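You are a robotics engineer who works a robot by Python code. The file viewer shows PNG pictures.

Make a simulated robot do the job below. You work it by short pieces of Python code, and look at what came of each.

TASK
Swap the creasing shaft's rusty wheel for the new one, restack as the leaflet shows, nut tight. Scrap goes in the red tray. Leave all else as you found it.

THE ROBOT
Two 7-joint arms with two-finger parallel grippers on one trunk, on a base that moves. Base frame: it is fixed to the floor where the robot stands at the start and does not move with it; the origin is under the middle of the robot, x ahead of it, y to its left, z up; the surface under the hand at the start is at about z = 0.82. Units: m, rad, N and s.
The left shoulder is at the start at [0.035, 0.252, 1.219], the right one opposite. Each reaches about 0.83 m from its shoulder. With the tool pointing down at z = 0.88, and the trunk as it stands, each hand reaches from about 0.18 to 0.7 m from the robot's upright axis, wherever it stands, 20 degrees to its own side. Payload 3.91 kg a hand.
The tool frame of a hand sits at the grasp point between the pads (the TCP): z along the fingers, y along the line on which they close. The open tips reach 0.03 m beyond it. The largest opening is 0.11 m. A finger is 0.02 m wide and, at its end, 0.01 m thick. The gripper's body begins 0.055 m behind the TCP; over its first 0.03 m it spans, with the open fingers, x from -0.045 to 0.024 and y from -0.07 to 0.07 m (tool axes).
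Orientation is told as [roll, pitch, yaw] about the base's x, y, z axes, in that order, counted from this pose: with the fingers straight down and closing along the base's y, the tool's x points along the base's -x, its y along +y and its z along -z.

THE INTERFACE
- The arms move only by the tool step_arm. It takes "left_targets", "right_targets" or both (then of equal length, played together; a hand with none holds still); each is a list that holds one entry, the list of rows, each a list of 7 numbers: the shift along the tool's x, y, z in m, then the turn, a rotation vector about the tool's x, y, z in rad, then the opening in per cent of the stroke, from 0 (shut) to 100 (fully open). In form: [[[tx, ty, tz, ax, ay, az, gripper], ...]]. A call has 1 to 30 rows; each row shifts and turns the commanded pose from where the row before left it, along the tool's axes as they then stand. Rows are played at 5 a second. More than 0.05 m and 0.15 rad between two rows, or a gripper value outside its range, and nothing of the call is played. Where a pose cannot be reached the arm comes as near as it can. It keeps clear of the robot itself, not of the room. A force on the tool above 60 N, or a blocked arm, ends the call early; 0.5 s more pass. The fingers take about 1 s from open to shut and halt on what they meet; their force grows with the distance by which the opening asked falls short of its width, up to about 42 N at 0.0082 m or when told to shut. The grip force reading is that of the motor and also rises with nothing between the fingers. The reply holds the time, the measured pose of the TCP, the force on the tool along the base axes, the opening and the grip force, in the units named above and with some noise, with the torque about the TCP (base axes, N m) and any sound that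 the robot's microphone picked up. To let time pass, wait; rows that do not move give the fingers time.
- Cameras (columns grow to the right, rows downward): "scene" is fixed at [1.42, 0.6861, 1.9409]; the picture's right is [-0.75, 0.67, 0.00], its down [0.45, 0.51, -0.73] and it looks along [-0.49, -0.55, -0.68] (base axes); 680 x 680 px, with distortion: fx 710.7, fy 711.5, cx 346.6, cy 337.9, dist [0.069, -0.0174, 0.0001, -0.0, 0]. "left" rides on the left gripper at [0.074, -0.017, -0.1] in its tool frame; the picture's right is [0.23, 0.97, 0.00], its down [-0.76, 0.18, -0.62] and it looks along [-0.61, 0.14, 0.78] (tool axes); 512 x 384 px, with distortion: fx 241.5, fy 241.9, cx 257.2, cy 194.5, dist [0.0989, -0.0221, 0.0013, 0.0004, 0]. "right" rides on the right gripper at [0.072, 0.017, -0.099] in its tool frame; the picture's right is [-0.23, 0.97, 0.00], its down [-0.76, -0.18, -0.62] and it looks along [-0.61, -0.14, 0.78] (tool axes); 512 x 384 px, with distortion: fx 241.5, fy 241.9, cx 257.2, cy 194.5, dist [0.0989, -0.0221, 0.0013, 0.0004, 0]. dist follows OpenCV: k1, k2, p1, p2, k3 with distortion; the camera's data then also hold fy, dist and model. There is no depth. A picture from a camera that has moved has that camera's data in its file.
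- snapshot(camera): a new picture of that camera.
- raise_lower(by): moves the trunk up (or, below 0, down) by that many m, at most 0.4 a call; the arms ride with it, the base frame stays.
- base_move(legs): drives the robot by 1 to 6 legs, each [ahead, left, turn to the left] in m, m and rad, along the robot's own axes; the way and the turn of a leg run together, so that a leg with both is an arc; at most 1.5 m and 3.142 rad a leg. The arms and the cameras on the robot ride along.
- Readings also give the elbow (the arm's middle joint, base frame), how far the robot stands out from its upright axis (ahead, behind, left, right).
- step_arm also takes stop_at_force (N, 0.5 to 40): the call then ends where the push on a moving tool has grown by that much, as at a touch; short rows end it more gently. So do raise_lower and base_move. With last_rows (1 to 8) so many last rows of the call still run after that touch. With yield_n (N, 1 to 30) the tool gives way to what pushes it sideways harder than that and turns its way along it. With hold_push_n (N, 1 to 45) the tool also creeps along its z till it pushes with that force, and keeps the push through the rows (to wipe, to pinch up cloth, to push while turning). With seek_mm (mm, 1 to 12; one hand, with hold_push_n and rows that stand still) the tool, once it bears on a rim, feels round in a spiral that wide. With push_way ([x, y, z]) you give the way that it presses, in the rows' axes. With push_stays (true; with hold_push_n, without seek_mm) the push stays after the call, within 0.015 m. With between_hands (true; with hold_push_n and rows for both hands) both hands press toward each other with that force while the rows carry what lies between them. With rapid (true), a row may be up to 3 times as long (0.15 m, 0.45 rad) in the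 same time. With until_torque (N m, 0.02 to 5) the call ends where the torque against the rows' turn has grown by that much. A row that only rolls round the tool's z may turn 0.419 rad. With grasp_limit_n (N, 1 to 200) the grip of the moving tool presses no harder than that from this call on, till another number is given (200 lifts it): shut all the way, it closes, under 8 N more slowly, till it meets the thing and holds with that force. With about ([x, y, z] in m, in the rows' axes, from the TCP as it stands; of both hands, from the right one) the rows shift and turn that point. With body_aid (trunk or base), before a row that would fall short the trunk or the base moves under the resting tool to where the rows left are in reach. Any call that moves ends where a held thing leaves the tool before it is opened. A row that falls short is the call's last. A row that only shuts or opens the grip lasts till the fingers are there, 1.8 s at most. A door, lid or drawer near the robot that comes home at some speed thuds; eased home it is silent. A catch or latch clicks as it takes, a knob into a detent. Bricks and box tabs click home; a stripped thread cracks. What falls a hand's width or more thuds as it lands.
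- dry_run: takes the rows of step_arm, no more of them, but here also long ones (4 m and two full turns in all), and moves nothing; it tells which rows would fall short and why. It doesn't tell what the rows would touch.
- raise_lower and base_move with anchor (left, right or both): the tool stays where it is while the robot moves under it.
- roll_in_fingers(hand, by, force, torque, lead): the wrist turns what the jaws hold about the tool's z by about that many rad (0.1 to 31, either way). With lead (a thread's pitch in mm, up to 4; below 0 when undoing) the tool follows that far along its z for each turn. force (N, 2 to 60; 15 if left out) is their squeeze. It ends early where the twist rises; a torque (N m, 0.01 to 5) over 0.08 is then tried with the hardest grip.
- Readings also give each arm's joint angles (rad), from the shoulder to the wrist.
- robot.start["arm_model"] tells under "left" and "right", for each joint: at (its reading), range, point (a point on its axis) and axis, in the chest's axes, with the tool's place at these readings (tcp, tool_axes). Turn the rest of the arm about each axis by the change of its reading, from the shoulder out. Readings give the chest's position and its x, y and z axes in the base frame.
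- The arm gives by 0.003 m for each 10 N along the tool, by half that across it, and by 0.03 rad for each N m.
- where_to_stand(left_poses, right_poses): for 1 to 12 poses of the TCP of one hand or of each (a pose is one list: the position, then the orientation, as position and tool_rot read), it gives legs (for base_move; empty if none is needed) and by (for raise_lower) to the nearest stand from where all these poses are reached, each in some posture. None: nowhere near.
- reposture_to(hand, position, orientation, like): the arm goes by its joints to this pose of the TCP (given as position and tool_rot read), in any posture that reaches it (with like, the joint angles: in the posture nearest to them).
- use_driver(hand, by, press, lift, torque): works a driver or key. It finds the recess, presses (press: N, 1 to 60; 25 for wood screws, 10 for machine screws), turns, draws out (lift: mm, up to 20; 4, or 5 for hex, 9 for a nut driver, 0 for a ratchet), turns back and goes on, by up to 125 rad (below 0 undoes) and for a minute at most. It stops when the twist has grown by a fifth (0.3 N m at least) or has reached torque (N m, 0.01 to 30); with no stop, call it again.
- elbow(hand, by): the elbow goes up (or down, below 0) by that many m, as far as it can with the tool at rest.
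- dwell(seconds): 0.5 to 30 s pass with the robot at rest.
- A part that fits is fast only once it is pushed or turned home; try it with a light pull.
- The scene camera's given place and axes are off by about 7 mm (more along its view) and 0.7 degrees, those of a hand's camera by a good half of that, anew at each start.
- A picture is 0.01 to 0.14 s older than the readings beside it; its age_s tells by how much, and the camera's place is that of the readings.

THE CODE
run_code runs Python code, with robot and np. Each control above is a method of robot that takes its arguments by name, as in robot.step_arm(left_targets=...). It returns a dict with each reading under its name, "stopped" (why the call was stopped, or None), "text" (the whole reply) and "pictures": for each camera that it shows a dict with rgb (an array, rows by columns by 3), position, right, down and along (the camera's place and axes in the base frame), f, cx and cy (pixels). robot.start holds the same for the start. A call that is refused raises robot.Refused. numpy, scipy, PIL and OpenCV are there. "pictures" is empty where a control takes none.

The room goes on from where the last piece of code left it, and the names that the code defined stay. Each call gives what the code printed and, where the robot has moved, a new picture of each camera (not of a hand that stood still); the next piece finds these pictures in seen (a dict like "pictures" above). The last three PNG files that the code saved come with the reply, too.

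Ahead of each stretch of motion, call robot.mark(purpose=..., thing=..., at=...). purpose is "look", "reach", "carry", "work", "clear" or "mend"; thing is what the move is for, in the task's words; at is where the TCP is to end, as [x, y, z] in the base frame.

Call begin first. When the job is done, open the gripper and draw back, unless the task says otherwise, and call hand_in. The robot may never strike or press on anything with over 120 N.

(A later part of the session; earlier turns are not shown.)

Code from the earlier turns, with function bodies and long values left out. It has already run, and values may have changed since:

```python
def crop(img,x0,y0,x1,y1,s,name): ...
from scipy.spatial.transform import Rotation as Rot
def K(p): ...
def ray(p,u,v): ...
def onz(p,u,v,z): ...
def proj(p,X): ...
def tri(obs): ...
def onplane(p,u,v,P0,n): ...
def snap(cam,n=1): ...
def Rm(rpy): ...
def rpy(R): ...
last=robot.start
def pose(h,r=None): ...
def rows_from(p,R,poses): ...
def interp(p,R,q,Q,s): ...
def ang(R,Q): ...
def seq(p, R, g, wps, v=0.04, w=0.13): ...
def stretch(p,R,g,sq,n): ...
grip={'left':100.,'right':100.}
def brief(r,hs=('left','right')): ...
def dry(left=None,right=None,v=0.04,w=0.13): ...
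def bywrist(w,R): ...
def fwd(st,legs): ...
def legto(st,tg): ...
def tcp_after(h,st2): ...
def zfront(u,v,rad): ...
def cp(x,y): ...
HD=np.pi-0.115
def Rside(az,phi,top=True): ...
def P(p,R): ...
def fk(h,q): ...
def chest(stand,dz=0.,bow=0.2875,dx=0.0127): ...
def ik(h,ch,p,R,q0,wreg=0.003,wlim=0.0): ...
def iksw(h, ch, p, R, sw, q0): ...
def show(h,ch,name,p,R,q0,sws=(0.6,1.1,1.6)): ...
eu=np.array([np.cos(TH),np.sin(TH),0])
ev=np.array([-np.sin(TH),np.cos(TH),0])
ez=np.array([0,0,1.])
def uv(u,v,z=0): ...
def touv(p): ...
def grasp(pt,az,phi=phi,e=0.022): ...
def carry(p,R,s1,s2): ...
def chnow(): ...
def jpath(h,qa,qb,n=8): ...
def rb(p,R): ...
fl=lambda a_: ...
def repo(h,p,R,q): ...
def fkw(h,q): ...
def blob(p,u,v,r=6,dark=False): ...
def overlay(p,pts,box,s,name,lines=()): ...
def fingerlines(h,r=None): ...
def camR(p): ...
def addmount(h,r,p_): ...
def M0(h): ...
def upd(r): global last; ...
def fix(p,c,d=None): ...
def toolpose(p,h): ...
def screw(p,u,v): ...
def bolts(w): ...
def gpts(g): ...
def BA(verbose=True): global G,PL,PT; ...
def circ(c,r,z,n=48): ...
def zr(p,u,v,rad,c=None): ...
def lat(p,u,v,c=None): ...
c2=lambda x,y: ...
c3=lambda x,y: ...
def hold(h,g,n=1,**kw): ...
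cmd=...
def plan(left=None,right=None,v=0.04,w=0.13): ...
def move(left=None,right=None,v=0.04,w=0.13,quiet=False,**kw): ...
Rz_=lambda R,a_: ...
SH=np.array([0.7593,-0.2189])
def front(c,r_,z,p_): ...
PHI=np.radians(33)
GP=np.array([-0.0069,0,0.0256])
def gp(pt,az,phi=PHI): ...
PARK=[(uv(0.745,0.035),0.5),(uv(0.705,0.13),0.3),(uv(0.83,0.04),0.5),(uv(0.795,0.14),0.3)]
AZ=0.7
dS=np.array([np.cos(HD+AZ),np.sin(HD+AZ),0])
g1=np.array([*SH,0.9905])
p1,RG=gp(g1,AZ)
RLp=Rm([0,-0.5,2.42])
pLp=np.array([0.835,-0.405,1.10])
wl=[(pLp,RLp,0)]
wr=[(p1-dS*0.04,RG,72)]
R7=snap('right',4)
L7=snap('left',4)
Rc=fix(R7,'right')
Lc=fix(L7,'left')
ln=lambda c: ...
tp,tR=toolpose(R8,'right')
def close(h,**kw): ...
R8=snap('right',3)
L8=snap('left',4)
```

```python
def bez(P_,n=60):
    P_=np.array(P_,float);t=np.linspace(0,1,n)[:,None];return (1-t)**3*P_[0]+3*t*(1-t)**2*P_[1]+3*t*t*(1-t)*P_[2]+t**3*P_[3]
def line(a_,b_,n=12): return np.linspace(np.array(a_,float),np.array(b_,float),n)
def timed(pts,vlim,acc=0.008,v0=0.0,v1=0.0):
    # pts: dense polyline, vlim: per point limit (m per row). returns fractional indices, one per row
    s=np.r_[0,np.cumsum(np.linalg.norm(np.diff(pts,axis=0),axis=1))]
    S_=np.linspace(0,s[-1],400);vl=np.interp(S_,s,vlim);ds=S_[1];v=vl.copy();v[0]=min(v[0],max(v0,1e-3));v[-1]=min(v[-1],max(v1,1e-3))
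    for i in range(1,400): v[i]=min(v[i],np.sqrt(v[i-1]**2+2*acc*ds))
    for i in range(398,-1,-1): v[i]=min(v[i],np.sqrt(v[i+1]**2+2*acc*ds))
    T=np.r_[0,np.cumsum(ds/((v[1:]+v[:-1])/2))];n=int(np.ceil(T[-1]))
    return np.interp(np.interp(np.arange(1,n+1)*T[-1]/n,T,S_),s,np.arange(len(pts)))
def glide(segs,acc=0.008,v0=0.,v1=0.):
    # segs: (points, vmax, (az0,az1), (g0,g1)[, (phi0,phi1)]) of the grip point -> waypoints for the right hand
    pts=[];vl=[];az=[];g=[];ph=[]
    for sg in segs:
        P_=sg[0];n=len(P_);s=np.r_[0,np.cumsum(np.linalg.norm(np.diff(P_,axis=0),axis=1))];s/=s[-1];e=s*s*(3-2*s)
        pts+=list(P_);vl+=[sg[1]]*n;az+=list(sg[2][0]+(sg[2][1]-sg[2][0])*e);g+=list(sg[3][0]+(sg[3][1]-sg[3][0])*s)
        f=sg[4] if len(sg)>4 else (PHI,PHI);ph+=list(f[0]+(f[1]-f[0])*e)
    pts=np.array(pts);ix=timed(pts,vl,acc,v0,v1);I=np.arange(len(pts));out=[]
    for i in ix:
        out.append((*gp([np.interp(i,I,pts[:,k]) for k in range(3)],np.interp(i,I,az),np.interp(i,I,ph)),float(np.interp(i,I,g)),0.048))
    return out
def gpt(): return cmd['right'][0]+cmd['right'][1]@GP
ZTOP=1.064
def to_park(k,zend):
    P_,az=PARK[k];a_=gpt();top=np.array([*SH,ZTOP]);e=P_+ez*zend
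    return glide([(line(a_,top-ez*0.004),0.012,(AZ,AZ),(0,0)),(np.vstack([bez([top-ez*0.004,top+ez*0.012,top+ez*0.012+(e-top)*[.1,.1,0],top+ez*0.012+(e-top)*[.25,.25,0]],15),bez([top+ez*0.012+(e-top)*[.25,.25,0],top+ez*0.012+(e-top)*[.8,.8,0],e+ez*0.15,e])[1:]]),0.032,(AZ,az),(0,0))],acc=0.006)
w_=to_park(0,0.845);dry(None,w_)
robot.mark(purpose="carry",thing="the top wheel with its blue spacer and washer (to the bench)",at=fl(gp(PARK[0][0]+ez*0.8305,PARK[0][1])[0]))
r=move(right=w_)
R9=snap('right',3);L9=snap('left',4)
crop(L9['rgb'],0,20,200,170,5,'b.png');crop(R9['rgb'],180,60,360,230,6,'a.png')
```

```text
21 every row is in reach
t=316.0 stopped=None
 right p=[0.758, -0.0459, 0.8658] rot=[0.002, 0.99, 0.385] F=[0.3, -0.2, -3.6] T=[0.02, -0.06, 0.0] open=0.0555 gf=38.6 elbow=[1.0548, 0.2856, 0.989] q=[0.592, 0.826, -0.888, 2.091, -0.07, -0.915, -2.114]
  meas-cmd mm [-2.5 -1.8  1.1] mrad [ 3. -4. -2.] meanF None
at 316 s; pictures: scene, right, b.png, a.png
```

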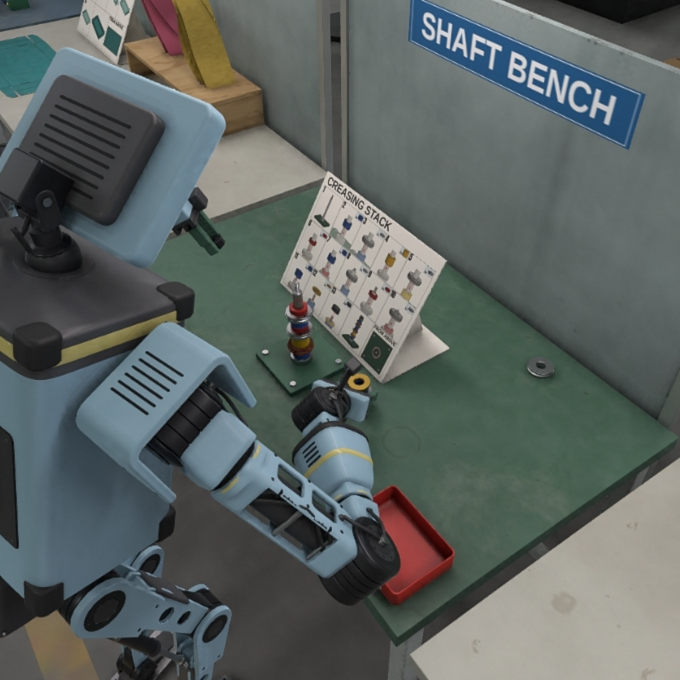

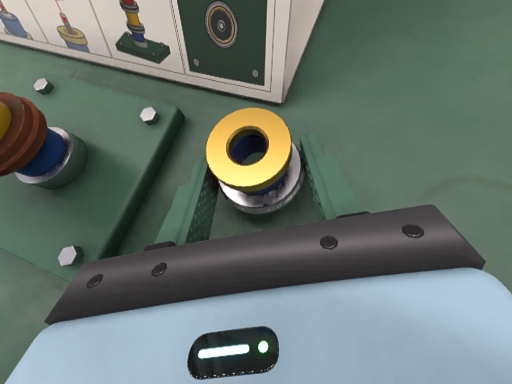

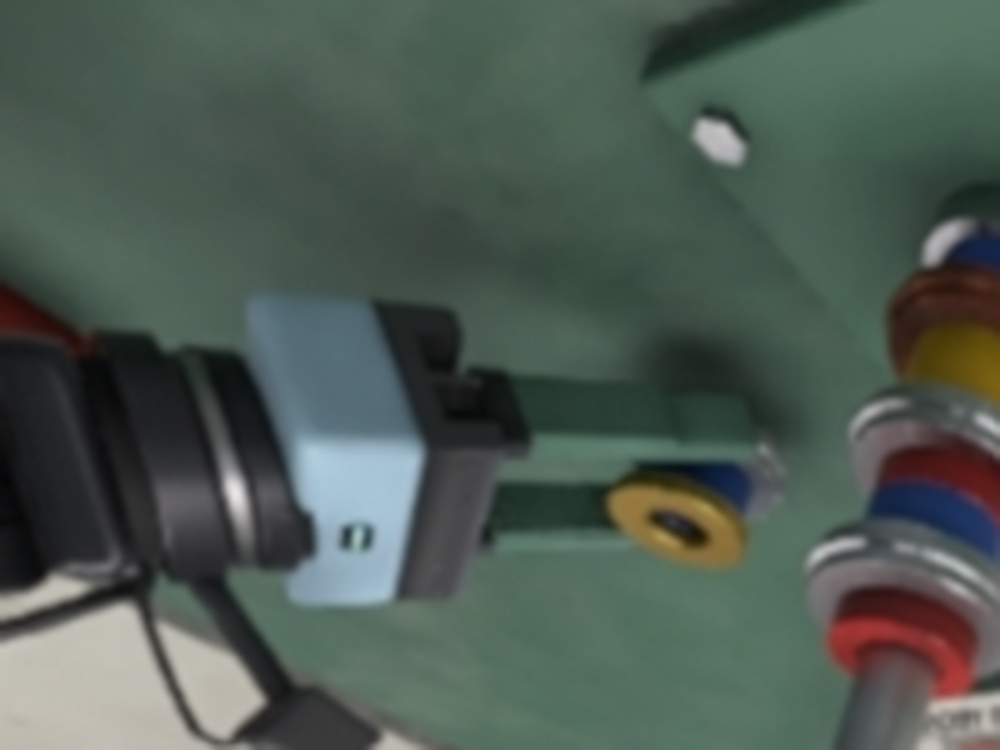

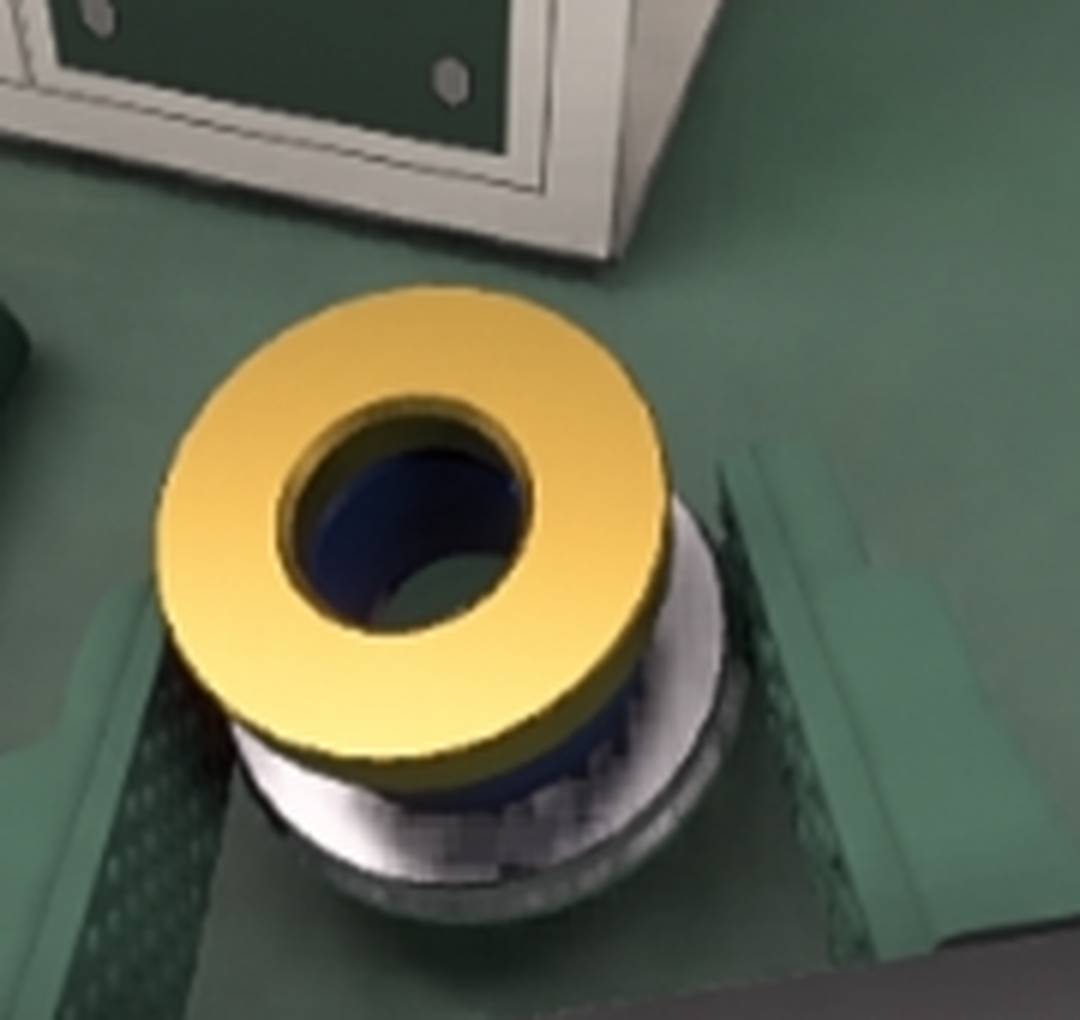

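```python
def touch(h,dz,force,v=0.003,g=0,**kw):
    p,R=cmd[h];r=move(**{h:[(p-ez*dz,R,g,v)]},stop_at_force=force,**kw)
    if r['stopped']:
        q=p.copy();q[2]=pose(h)[0][2]-ZB[h];cmd[h]=(q,R)
    print('  touch: cmd',cmd[h][0]);return r
ZB={'right':0.001,'left':0.0}
r=touch('right',0.024,3.0)
print(gpt())
```

```text
t=318.2 stopped=stopped in row 8 (right hand): the force on the tool changed by as much as was asked; the commanded pose now lies on the row's line, as far along as the tool got
 right p=[0.7601, -0.0434, 0.8465] rot=[0.004, 0.995, 0.386] F=[0.5, 0.0, -3.5] T=[0.04, -0.04, -0.01] open=0.0555 gf=38.1 elbow=[1.0598, 0.28, 0.9848] q=[0.567, 0.81, -0.895, 2.044, -0.113, -0.869, -2.093]
  meas-cmd mm [0. 0. 0.] mrad [0. 0. 0.] meanF None
  !! stopped in row 8 (right hand): the force on the tool changed by as much as was asked; the commanded pose now lies on the row's line, as far along as the tool got
  touch: cmd [ 0.7605 -0.0441  0.8455]
[ 0.7441 -0.0507  0.8258]
at 318 s; pictures: scene, right
```

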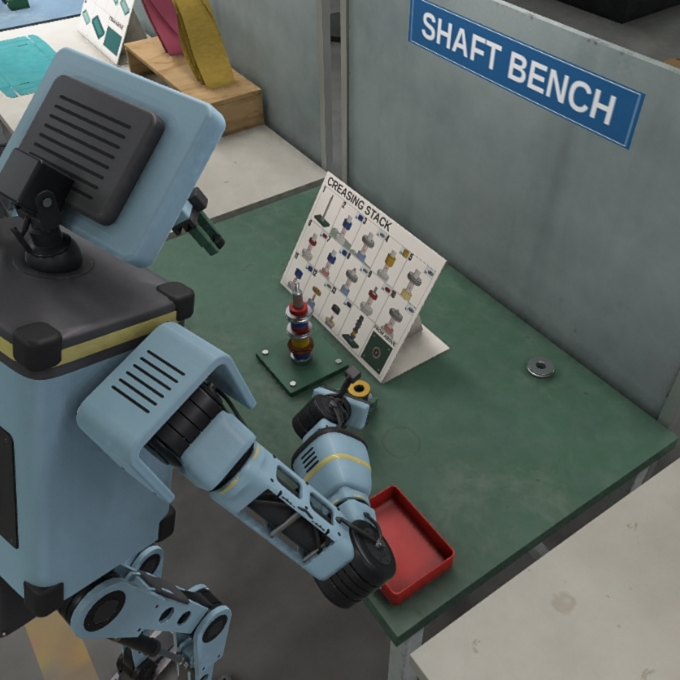

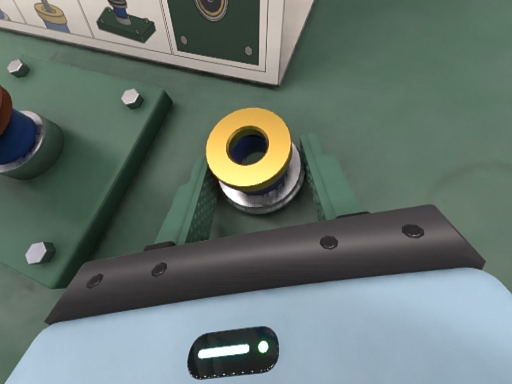

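```python
def box(x,y,z,n=(3,3,6)): return np.array(np.meshgrid(np.linspace(*x,n[0]),np.linspace(*y,n[1]),np.linspace(*z,n[2]))).reshape(3,-1).T
def hullpts(o):
    f=box((-.01,.01),(o/2,o/2+.01),(0.01,.031),(3,2,5));f=np.vstack([f,box((-.01,.01),(o/2,o/2+.016),(-.055,0.01),(3,2,8))])
    return np.vstack([f,f*[1,-1,1],box((-.024,.024),(-.07,.07),(-.11,-.055),(3,12,3)),box((-.045,-.02),(-.025,.025),(-.1,-.055),(2,5,3)),box((.055,.1),(-.005,.04),(-.135,-.09),(3,3,3)),box((-.04,.04),(-.04,.04),(-.23,-.11),(3,3,4))])
def dcyl(X,c,rad,z0,z1):
    a_=np.linalg.norm(X[:,:2]-np.array(c)[:2],axis=1)-rad;b_=np.maximum(z0-X[:,2],X[:,2]-z1)
    return np.where((a_<0)&(b_<0),np.maximum(a_,b_),np.hypot(np.maximum(a_,0),np.maximum(b_,0)))
parked={};stacktop=[0.9835]
def clearance(wps,held=0):
    best={}
    for i,w in enumerate(wps):
        o=max(w[2]*0.0011,held);X=w[0]+hullpts(o)@w[1].T
        ob={'shaft':(SH,.01,.83,1.046),'stack':(SH,.029,.83,stacktop[0])};ob.update({'p%d'%k:(v[0],.029,.82,.82+v[1]) for k,v in parked.items()})
        for k,c in ob.items():
            d=dcyl(X,*c).min()
            if held:
                g_=w[0]+w[1]@GP;d2=dcyl(np.vstack([circ(g_,held/2,g_[2]-.007,16),circ(g_,held/2,g_[2]+.007,16)]),*c).min()
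                if d2<best.get('held-'+k,(9,))[0]: best['held-'+k]=(round(d2,3),i)
            if d<best.get(k,(9,))[0]: best[k]=(round(d,3),i)
        U=np.stack([X@eu,X@ev,X[:,2]],1);m=(U[:,1]>-.41)&(U[:,1]<.035)&(U[:,2]<1.11)
        if m.any():
            d=((U[m,0]-0.675)*.87+(U[m,2]-.82)*.5).min()
            if d<best.get('leaflet',(9,))[0]: best['leaflet']=(round(d,3),i)
    print(len(wps),{k:(float(a_),b_) for k,(a_,b_) in best.items()})
def dirz(az): return np.array([np.cos(HD+az),np.sin(HD+az),0])
def to_shaft(azA,zg,g0,g1):
    a_=gpt();G_=np.array([*SH,zg]);m=G_-dS*0.035;b_=a_+ez*0.02-dirz(azA)*0.008
    return glide([(line(a_,b_),0.02,(azA,azA),(g0,g0)),(bez([b_,b_+ez*0.06-dirz(azA)*0.02,m-dS*0.07,m]),0.04,(azA,AZ),(g0,g1+6)),(line(m,G_),0.02,(AZ,AZ),(g1+6,g1))],acc=0.01)
def release(g):
    p,R=cmd['right'];p=p-ez*0.0006
    grip['right']=g;return [(p,R,g),(p,R,g),(p,R,g)]
PK={0:gpt()-ez*0.0006};parked[0]=(PK[0],0.041)
robot.mark(purpose="clear",thing="the top wheel with its blue spacer and washer",at=fl(cmd['right'][0]))
r=move(right=release(65))
Ra=snap('right',2);crop(Ra['rgb'],180,60,360,230,6,'a.png')
w_=to_shaft(PARK[0][1],0.9645,65,62);clearance(w_)
```

```text
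t=319.2 stopped=None
 right p=[0.7596, -0.0437, 0.846] rot=[0.004, 0.995, 0.386] F=[-0.9, 0.3, 0.5] T=[0.0, -0.02, -0.02] open=0.0716 gf=0.1 elbow=[1.0613, 0.2781, 0.9821] q=[0.567, 0.808, -0.895, 2.04, -0.113, -0.867, -2.093]
  meas-cmd mm [-0.9  0.4  1.1] mrad [ 2.  1. -2.] meanF [0.01, 0.21, 0.61]
12 {'shaft': (0.024, 11), 'stack': (0.005, 11), 'p0': (0.005, 2), 'leaflet': (0.077, 0)}
at 319 s; pictures: scene, right, a.png
```

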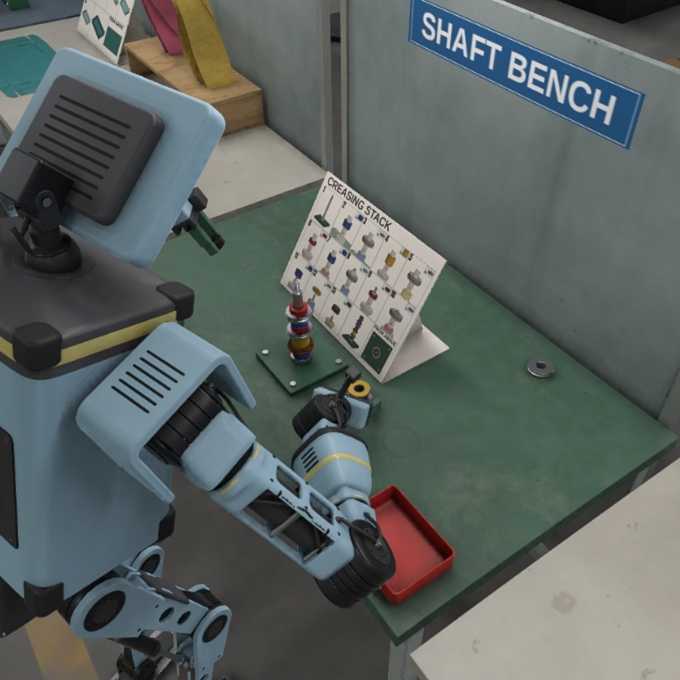

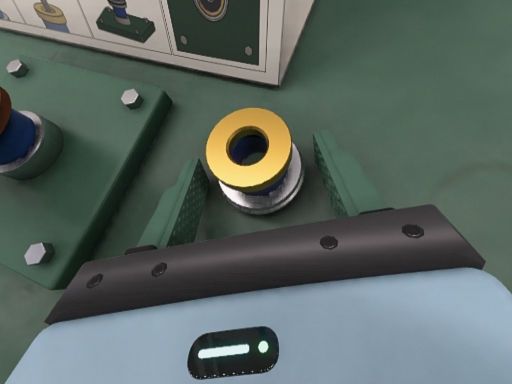

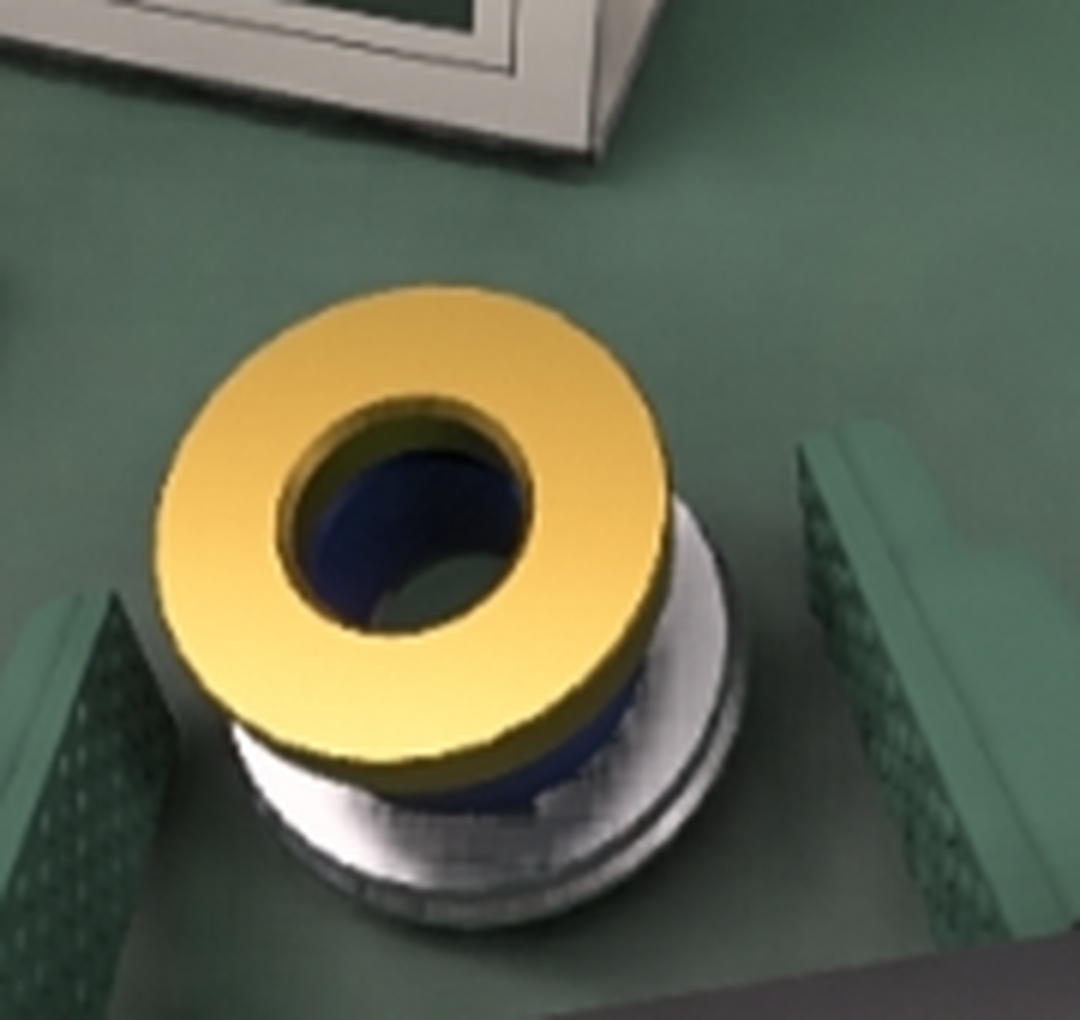

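```python
PKpic={0:Ra}
def to_shaft(azA,zg,g0,g1,up=0.035):
    a_=gpt();G_=np.array([*SH,zg]);m=G_-dS*0.04;b_=a_+ez*up-dirz(azA)*0.012
    return glide([(line(a_,b_),0.025,(azA,azA),(g0,g0+4)),(bez([b_,b_+ez*0.05-dirz(azA)*0.02,m-dS*0.06,m]),0.04,(azA,AZ),(g0+4,g1+8)),(line(m,G_),0.016,(AZ,AZ),(g1+8,g1))],acc=0.009)
w_=to_shaft(PARK[0][1],0.9645,65,63);clearance(w_)
robot.mark(purpose="reach",thing="the second wheel with its red spacer",at=fl(w_[-1][0]))
r=move(right=w_+[w_[-1]])
Ra=snap('right',2);La=snap('left',3);Rc=fix(Ra,'right')
overlay(Rc,[],(180,60,360,230),6,'a.png',[front(SH,.019,.9835,Rc),front(SH,.0265,.9715,Rc),circ(SH,.004,1.045)]+[circ(gpt(),.0265,gpt()[2]+.007)]);crop(La['rgb'],90,60,230,200,7,'b.png')
tp,tR=toolpose(Ra,'right');print('cam-derived - cmd',((tp-cmd['right'][0])*1000).round(1))
```

```text
13 {'shaft': (0.025, 12), 'stack': (0.006, 12), 'p0': (0.007, 0), 'leaflet': (0.077, 0)}
t=322.6 stopped=None
 right p=[0.7726, -0.2103, 0.9844] rot=[0.007, 0.999, 0.592] F=[-0.6, -0.6, -0.8] T=[0.01, 0.0, 0.0] open=0.0697 gf=0.1 elbow=[0.9626, 0.1587, 0.9781] q=[0.941, 0.454, -1.0, 2.143, 0.141, -1.297, -2.342]
  meas-cmd mm [-1.5 -1.2  0.2] mrad [1. 6. 1.] meanF None
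cam-derived - cmd [-0.1 -0.8 -1. ]
at 323 s; pictures: scene, right, a.png, b.png
```

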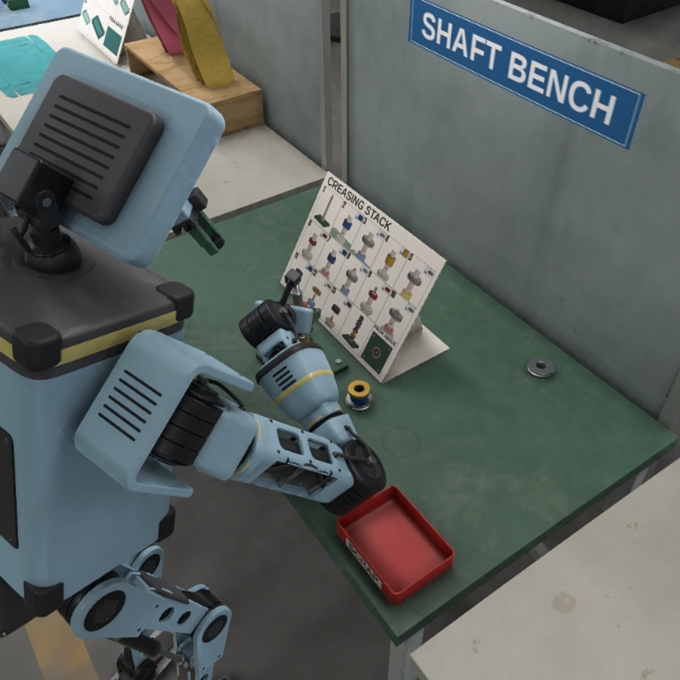

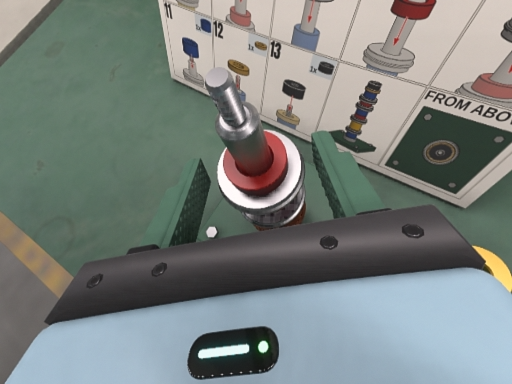

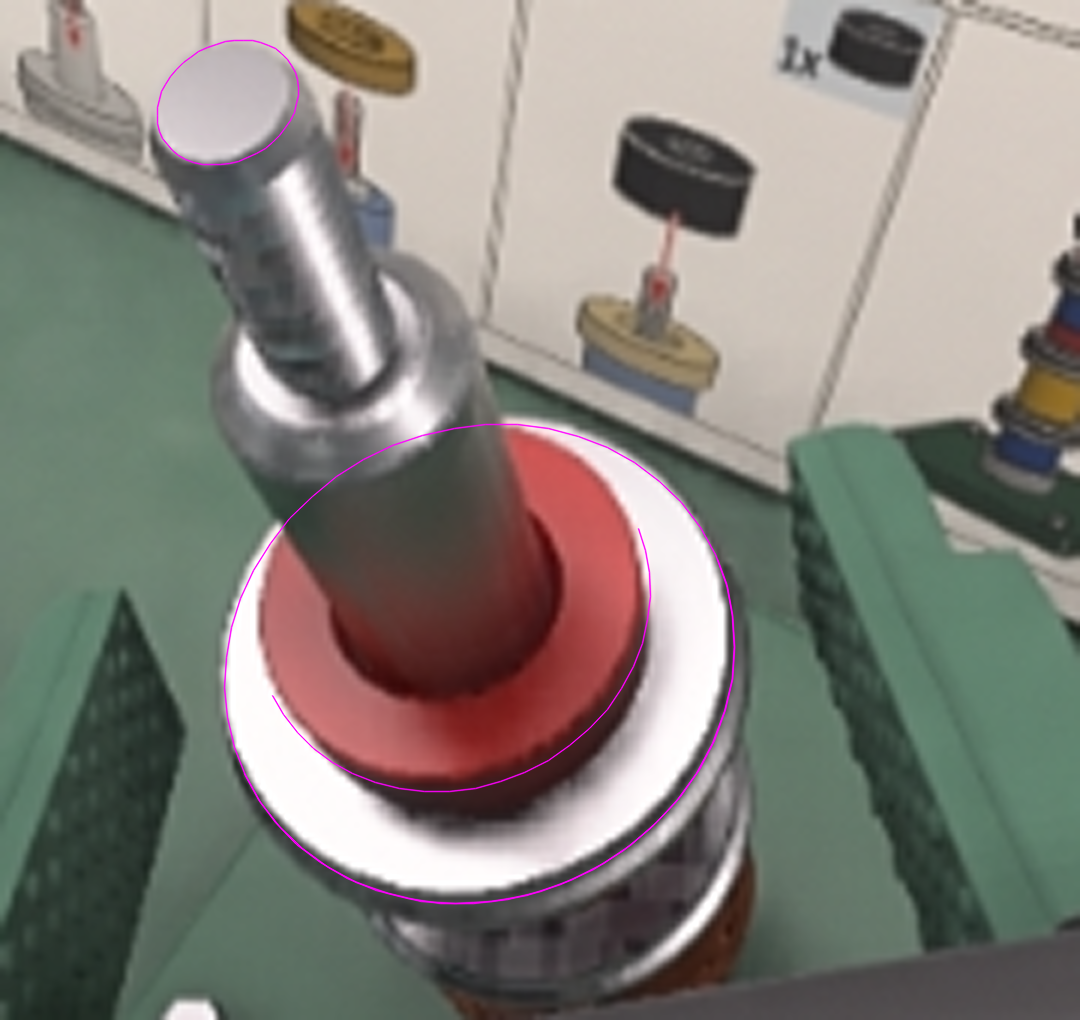

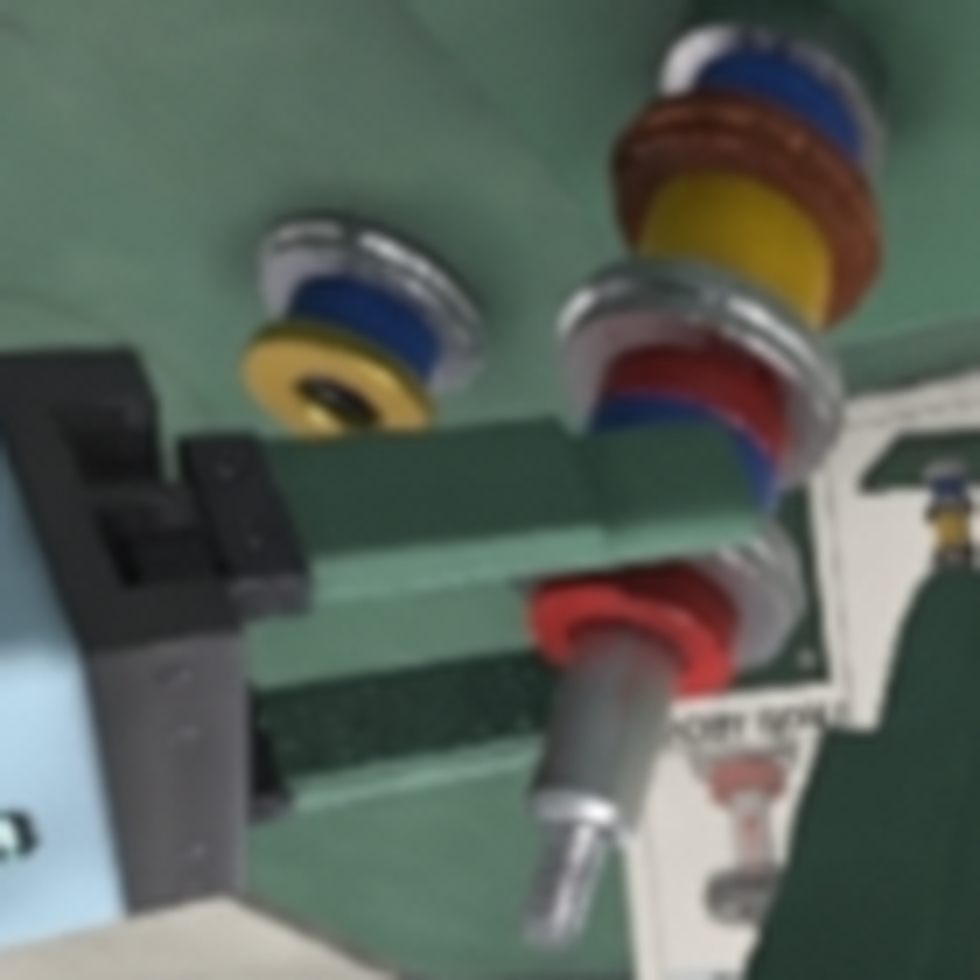

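```python
def take_off(k,name,zend=0.836,held=0.0555):
    r=close('right');F_=np.array(r['right_mean force'])
    assert abs(r['right_opening']-held)<0.003 and np.linalg.norm(F_[:2])<5,(r['right_opening'],F_)
    w_=to_park(k,zend);clearance(w_[-12:],held)
    robot.mark(purpose="carry",thing=name+" (off the shaft, to the bench)",at=fl(w_[-1][0]-ez*0.009))
    r=move(right=w_);return r
stacktop[0]=0.9575
r=take_off(1,"the second wheel with its red spacer")
if not r['stopped'] and r['right_ft_force'][2]<-1: r=touch('right',0.015,3.0,0.0025);print(gpt())
Ra=snap('right',2);crop(Ra['rgb'],180,60,360,230,5,'a.png')
```

```text
t=323.6 stopped=None
 right p=[0.7726, -0.2102, 0.9846] rot=[0.01, 1.0, 0.592] F=[-0.7, 0.4, 1.0] T=[0.02, 0.0, 0.01] open=0.0562 gf=42.0 elbow=[0.9626, 0.1587, 0.9781] q=[0.941, 0.454, -1.0, 2.143, 0.141, -1.297, -2.342]
  meas-cmd mm [-1.5 -1.1  0.4] mrad [ 2.  7. -1.] meanF [0.07, 0.0, 0.62]
12 {'held-shaft': (0.12, 0), 'shaft': (0.11, 0), 'held-stack': (0.14, 0), 'stack': (0.134, 0), 'held-p0': (0.046, 8), 'p0': (0.03, 11), 'leaflet': (0.155, 2)}
t=329.2 stopped=None
 right p=[0.7327, 0.0513, 0.8567] rot=[0.009, 0.992, 0.193] F=[-0.6, -0.3, -2.2] T=[0.01, -0.06, 0.01] open=0.0554 gf=41.7 elbow=[1.1014, 0.3005, 0.9873] q=[0.367, 0.857, -0.567, 2.032, -0.045, -0.857, -2.143]
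  meas-cmd mm [ 0.  -0.2  1. ] mrad [ 5. -2.  0.] meanF None
t=331.1 stopped=stopped in row 6 (right hand): the force on the tool changed by as much as was asked; the commanded pose now lies on the row's line, as far along as the tool got
 right p=[0.731, 0.0508, 0.846] rot=[-0.004, 1.003, 0.184] F=[0.7, 0.3, 0.5] T=[-0.05, -0.06, -0.01] open=0.0554 gf=42.0 elbow=[1.1076, 0.2962, 0.9824] q=[0.34, 0.827, -0.548, 2.0, -0.077, -0.815, -2.147]
  meas-cmd mm [0. 0. 0.] mrad [0. 0. 0.] meanF None
  !! stopped in row 6 (right hand): the force on the tool changed by as much as was asked; the commanded pose now lies on the row's line, as far along as the tool got
  touch: cmd [0.7327 0.0515 0.845 ]
[0.7153 0.0482 0.8253]
at 331 s; pictures: scene, right, a.png
```

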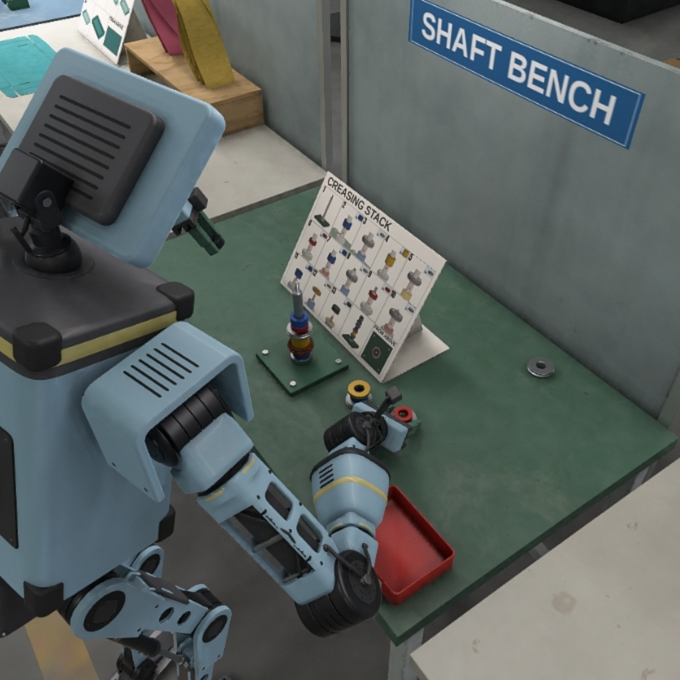

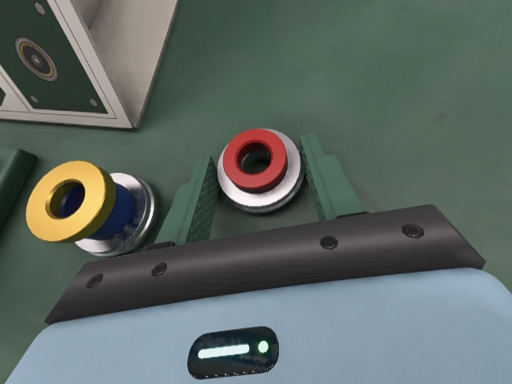

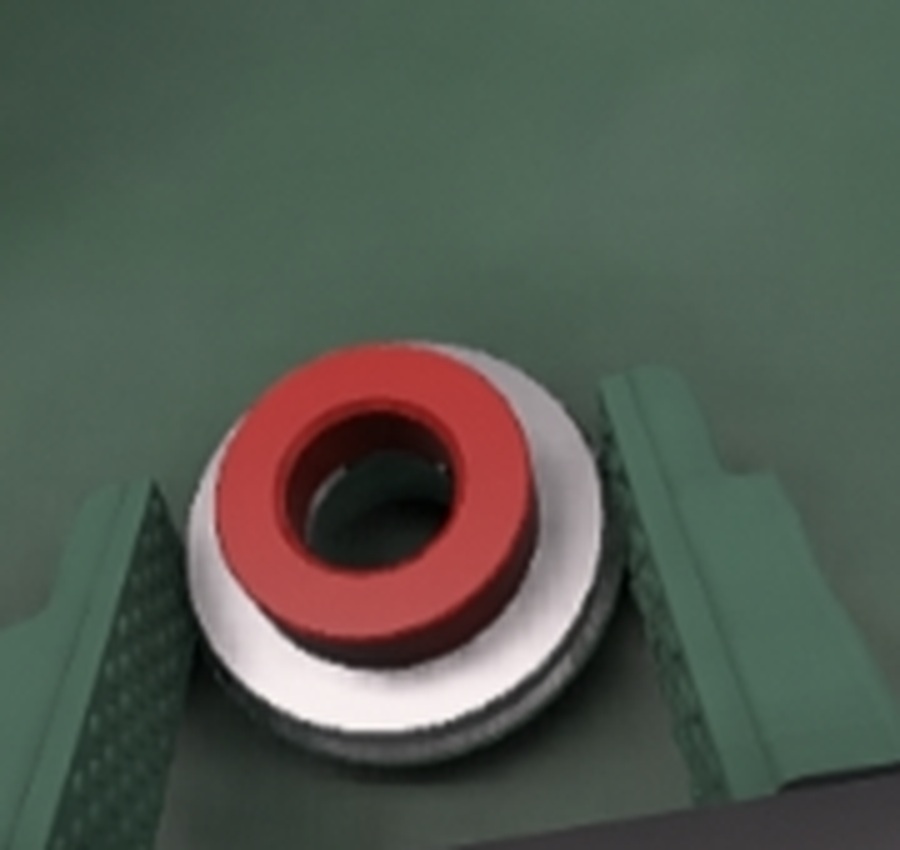

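```python
def let_go(k,name,height,g=65,dz=0.0):
    p,R=cmd['right'];p=p-ez*dz;grip['right']=g
    robot.mark(purpose="clear",thing=name,at=fl(p))
    r=move(right=[(p,R,g)]*2,quiet=True);PK[k]=gpt();parked[k]=(PK[k],height);PKpic[k]=snap('right',2);return r
let_go(1,"the second wheel with its red spacer",0.027)
w_=to_shaft(PARK[1][1],0.9195,65,63);clearance(w_)
robot.mark(purpose="reach",thing="the third wheel with its red and blue spacers",at=fl(w_[-1][0]))
r=move(right=w_+[w_[-1]])
Ra=snap('right',2);La=snap('left',3);Rc=fix(Ra,'right')
overlay(Rc,[],(130,0,360,230),4.5,'a.png',[front(SH,.019,.9575,Rc),front(SH,.0265,.9255,Rc),circ(SH,.004,1.045)]);crop(La['rgb'],20,40,230,210,5,'b.png')
tp,tR=toolpose(Ra,'right');print('cam-derived - cmd',((tp-cmd['right'][0])*1000).round(1))
```

```text
15 {'shaft': (0.025, 14), 'stack': (0.006, 14), 'p0': (0.018, 3), 'p1': (0.007, 0), 'leaflet': (0.111, 14)}
t=335.7 stopped=None
 right p=[0.7721, -0.2105, 0.9386] rot=[0.007, 0.997, 0.592] F=[0.8, 0.1, 0.1] T=[0.0, 0.02, -0.03] open=0.0696 gf=0.1 elbow=[1.0082, 0.1482, 0.94] q=[0.756, 0.391, -0.897, 2.072, 0.044, -1.189, -2.471]
  meas-cmd mm [-2.  -1.4 -0.6] mrad [2. 4. 1.] meanF None
cam-derived - cmd [-0.7 -0.3 -2.3]
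at 336 s; pictures: scene, right, a.png, b.png
```

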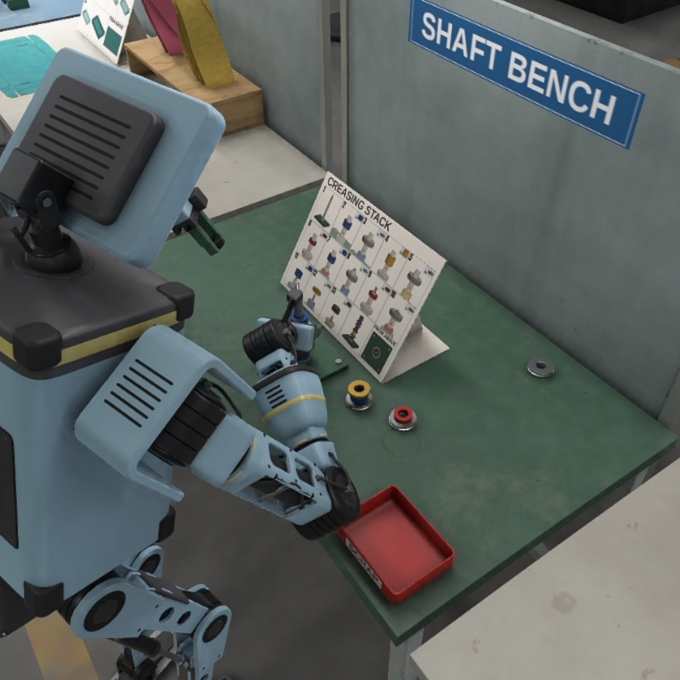

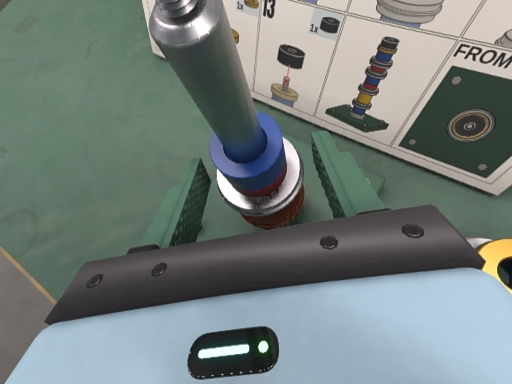

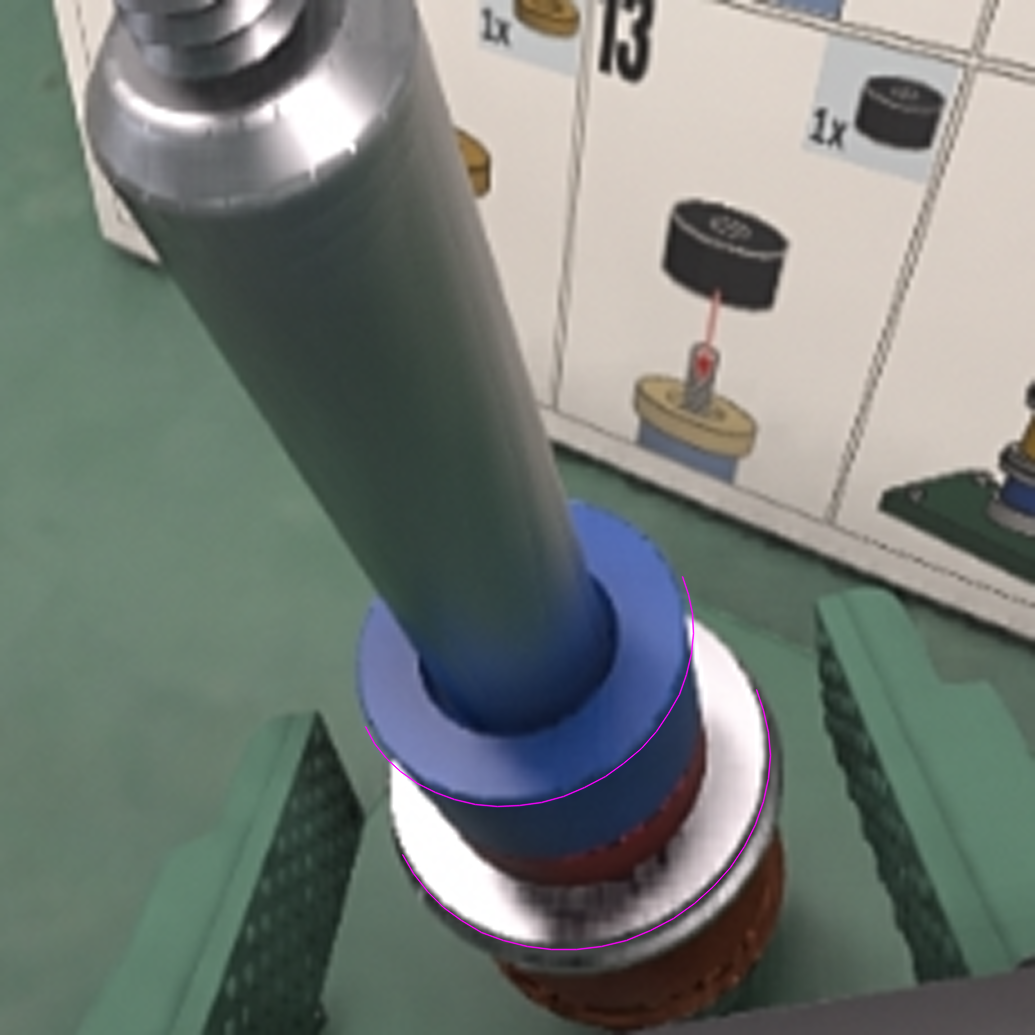

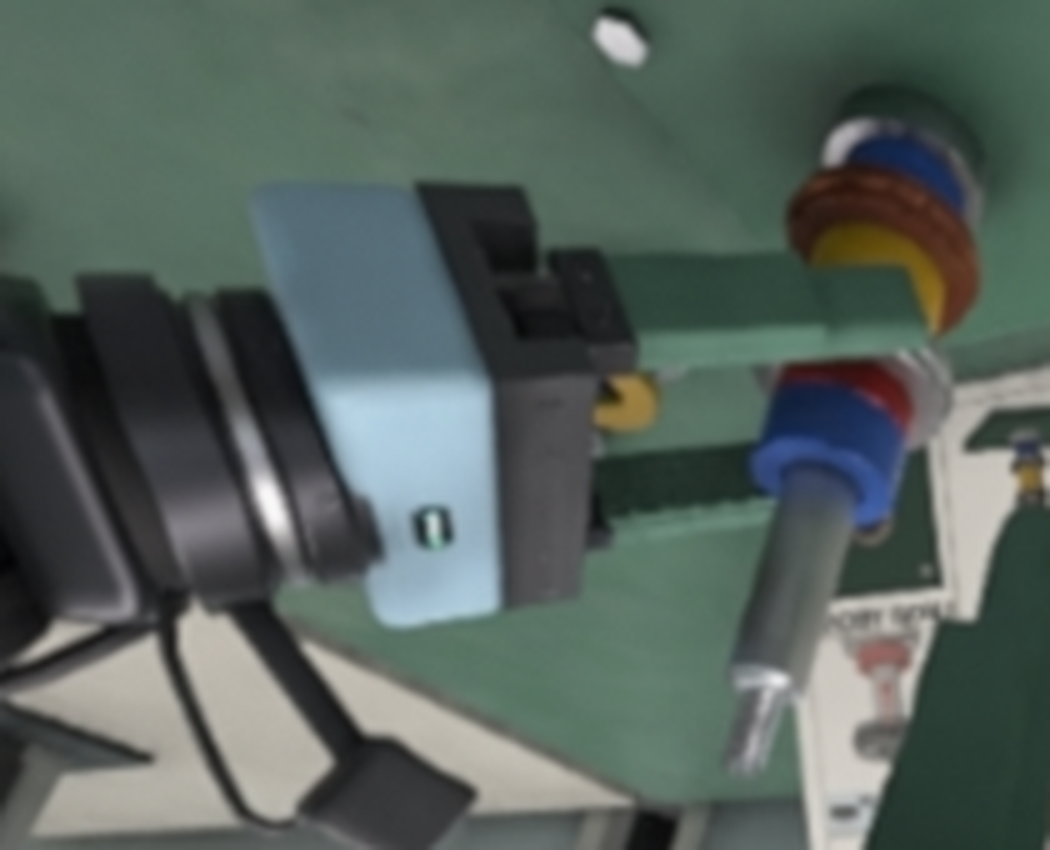

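```python
robot.mark(purpose="reach",thing="the third wheel (elbow raised clear of the tray)",at=fl(cmd['right'][0]))
r=upd(robot.elbow(hand='right',by=0.11));brief(r,['right']);print(((pose('right')[0]-cmd['right'][0])*1000).round(1))
Rb=snap('right',2);Rc=fix(Rb,'right')
overlay(Rc,[],(130,0,360,230),4.5,'a.png',[front(SH,.019,.9575,Rc),front(SH,.0265,.9255,Rc),circ(SH,.004,1.045)])
tp,tR=toolpose(Rb,'right');print('cam-derived - cmd',((tp-cmd['right'][0])*1000).round(1),(Rot.from_matrix(tR@cmd['right'][1].T).as_rotvec()*1000).round(1))
```

```text
t=337.2 stopped=None
 right p=[0.7721, -0.2106, 0.9385] rot=[0.008, 0.997, 0.591] F=[-0.4, 0.3, 0.4] T=[-0.01, 0.01, 0.01] open=0.0696 gf=0.0 elbow=[0.9184, 0.1867, 1.0509] q=[1.257, 0.576, -1.468, 2.072, 0.093, -1.152, -1.911]
[-2.  -1.5 -0.7]
cam-derived - cmd [-0.6 -0.5 -2.5] [ 0.5  4.4 -0.4]
at 337 s; pictures: scene, a.png
```

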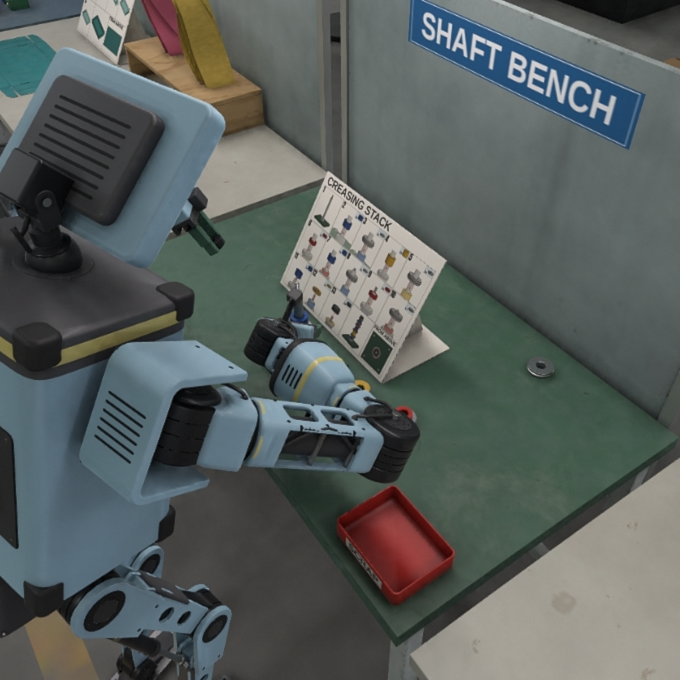

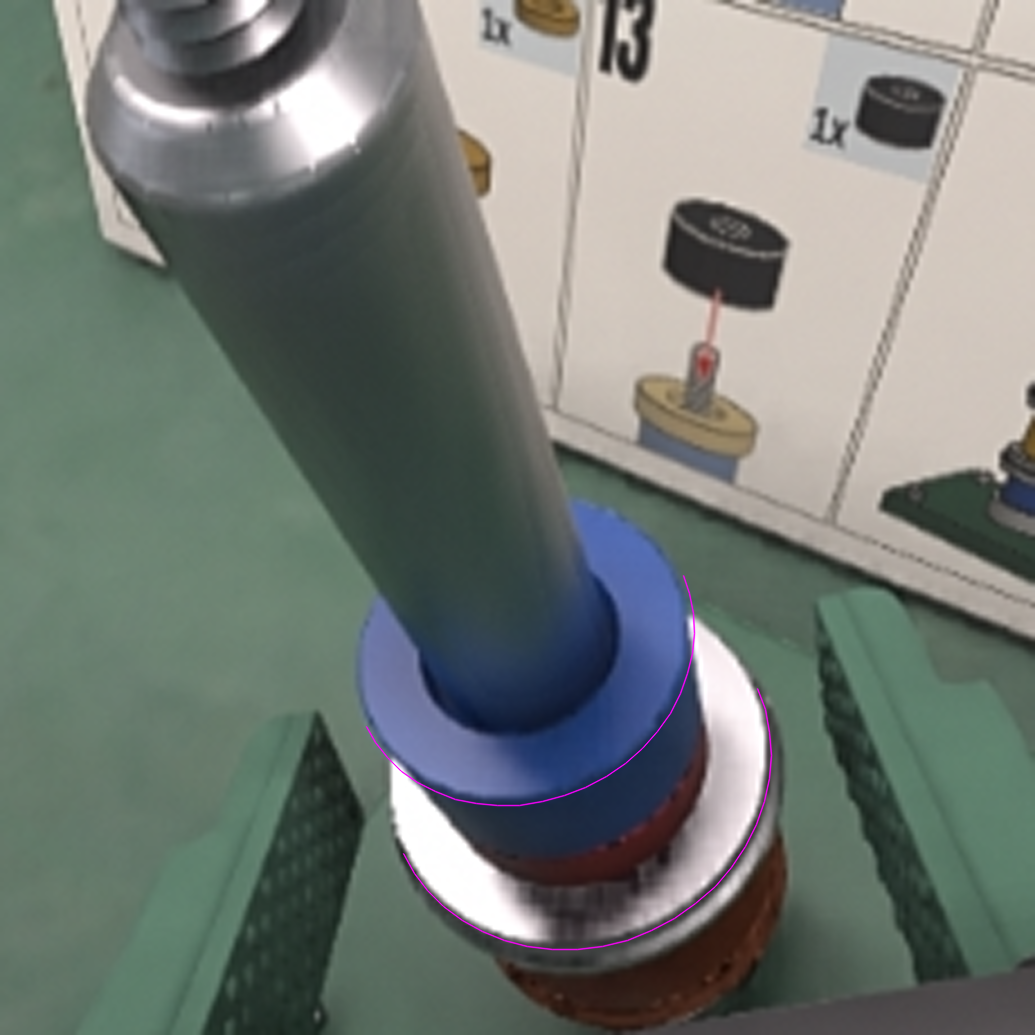

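```python
cmd['right']=(cmd['right'][0]+[0,0,-0.0018],cmd['right'][1]);ZB['right']=0.0005
r=move(right=[(*gp([*SH,0.9188],AZ),60)],quiet=True)
stacktop[0]=0.9115
r=take_off(2,"the third wheel with its red and blue spacers",0.835)
if not r['stopped'] and r['right_ft_force'][2]<-1: r=touch('right',0.015,3.0,0.0025);print(gpt())
Ra=snap('right',2);crop(Ra['rgb'],180,60,360,230,5,'a.png')
```

```text
t=338.8 stopped=None
 right p=[0.774, -0.2095, 0.9408] rot=[0.006, 0.996, 0.59] F=[0.4, 1.1, 0.7] T=[-0.03, 0.02, -0.02] open=0.0554 gf=41.9 elbow=[0.9184, 0.1867, 1.0509] q=[1.257, 0.576, -1.464, 2.075, 0.098, -1.157, -1.913]
  meas-cmd mm [-0.1 -0.4  2.3] mrad [ 2.  3. -0.] meanF [0.6, 0.56, 0.3]
12 {'held-shaft': (0.053, 0), 'shaft': (0.06, 0), 'held-stack': (0.115, 5), 'stack': (0.111, 6), 'held-p0': (0.028, 8), 'p0': (0.034, 9), 'held-p1': (0.097, 9), 'p1': (0.085, 10), 'leaflet': (0.149, 11)}
t=342.9 stopped=None
 right p=[0.813, -0.1172, 1.081] rot=[0.005, 0.99, 0.54] F=[0.7, -0.3, -2.6] T=[0.02, -0.03, 0.02] open=0.0554 gf=41.9 elbow=[0.9226, 0.2687, 1.1299] q=[1.449, 0.862, -1.257, 2.51, 0.478, -1.398, -1.946]
  meas-cmd mm [-32.5 -68.3 226.3] mrad [  5.  -3. 151.] meanF None
  !! right hand out of reach, approached as far as the arm can: row 18 (row 18: joint 4 at its end (1 is at the shoulder); short by 0.014 m and 0.017 rad)
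t=344.4 stopped=None
 right p=[0.8116, -0.1164, 1.0667] rot=[0.005, 0.989, 0.54] F=[-0.1, -0.2, -3.6] T=[0.03, -0.06, 0.0] open=0.0554 gf=41.3 elbow=[0.9321, 0.2677, 1.1214] q=[1.412, 0.869, -1.281, 2.499, 0.424, -1.374, -1.943]
  meas-cmd mm [-33.9 -67.5 227. ] mrad [  5.  -4. 151.] meanF None
  touch: cmd [ 0.8455 -0.0489  0.8397]
[ 0.8291 -0.0555  0.82  ]
at 344 s; pictures: scene, right, a.png
```

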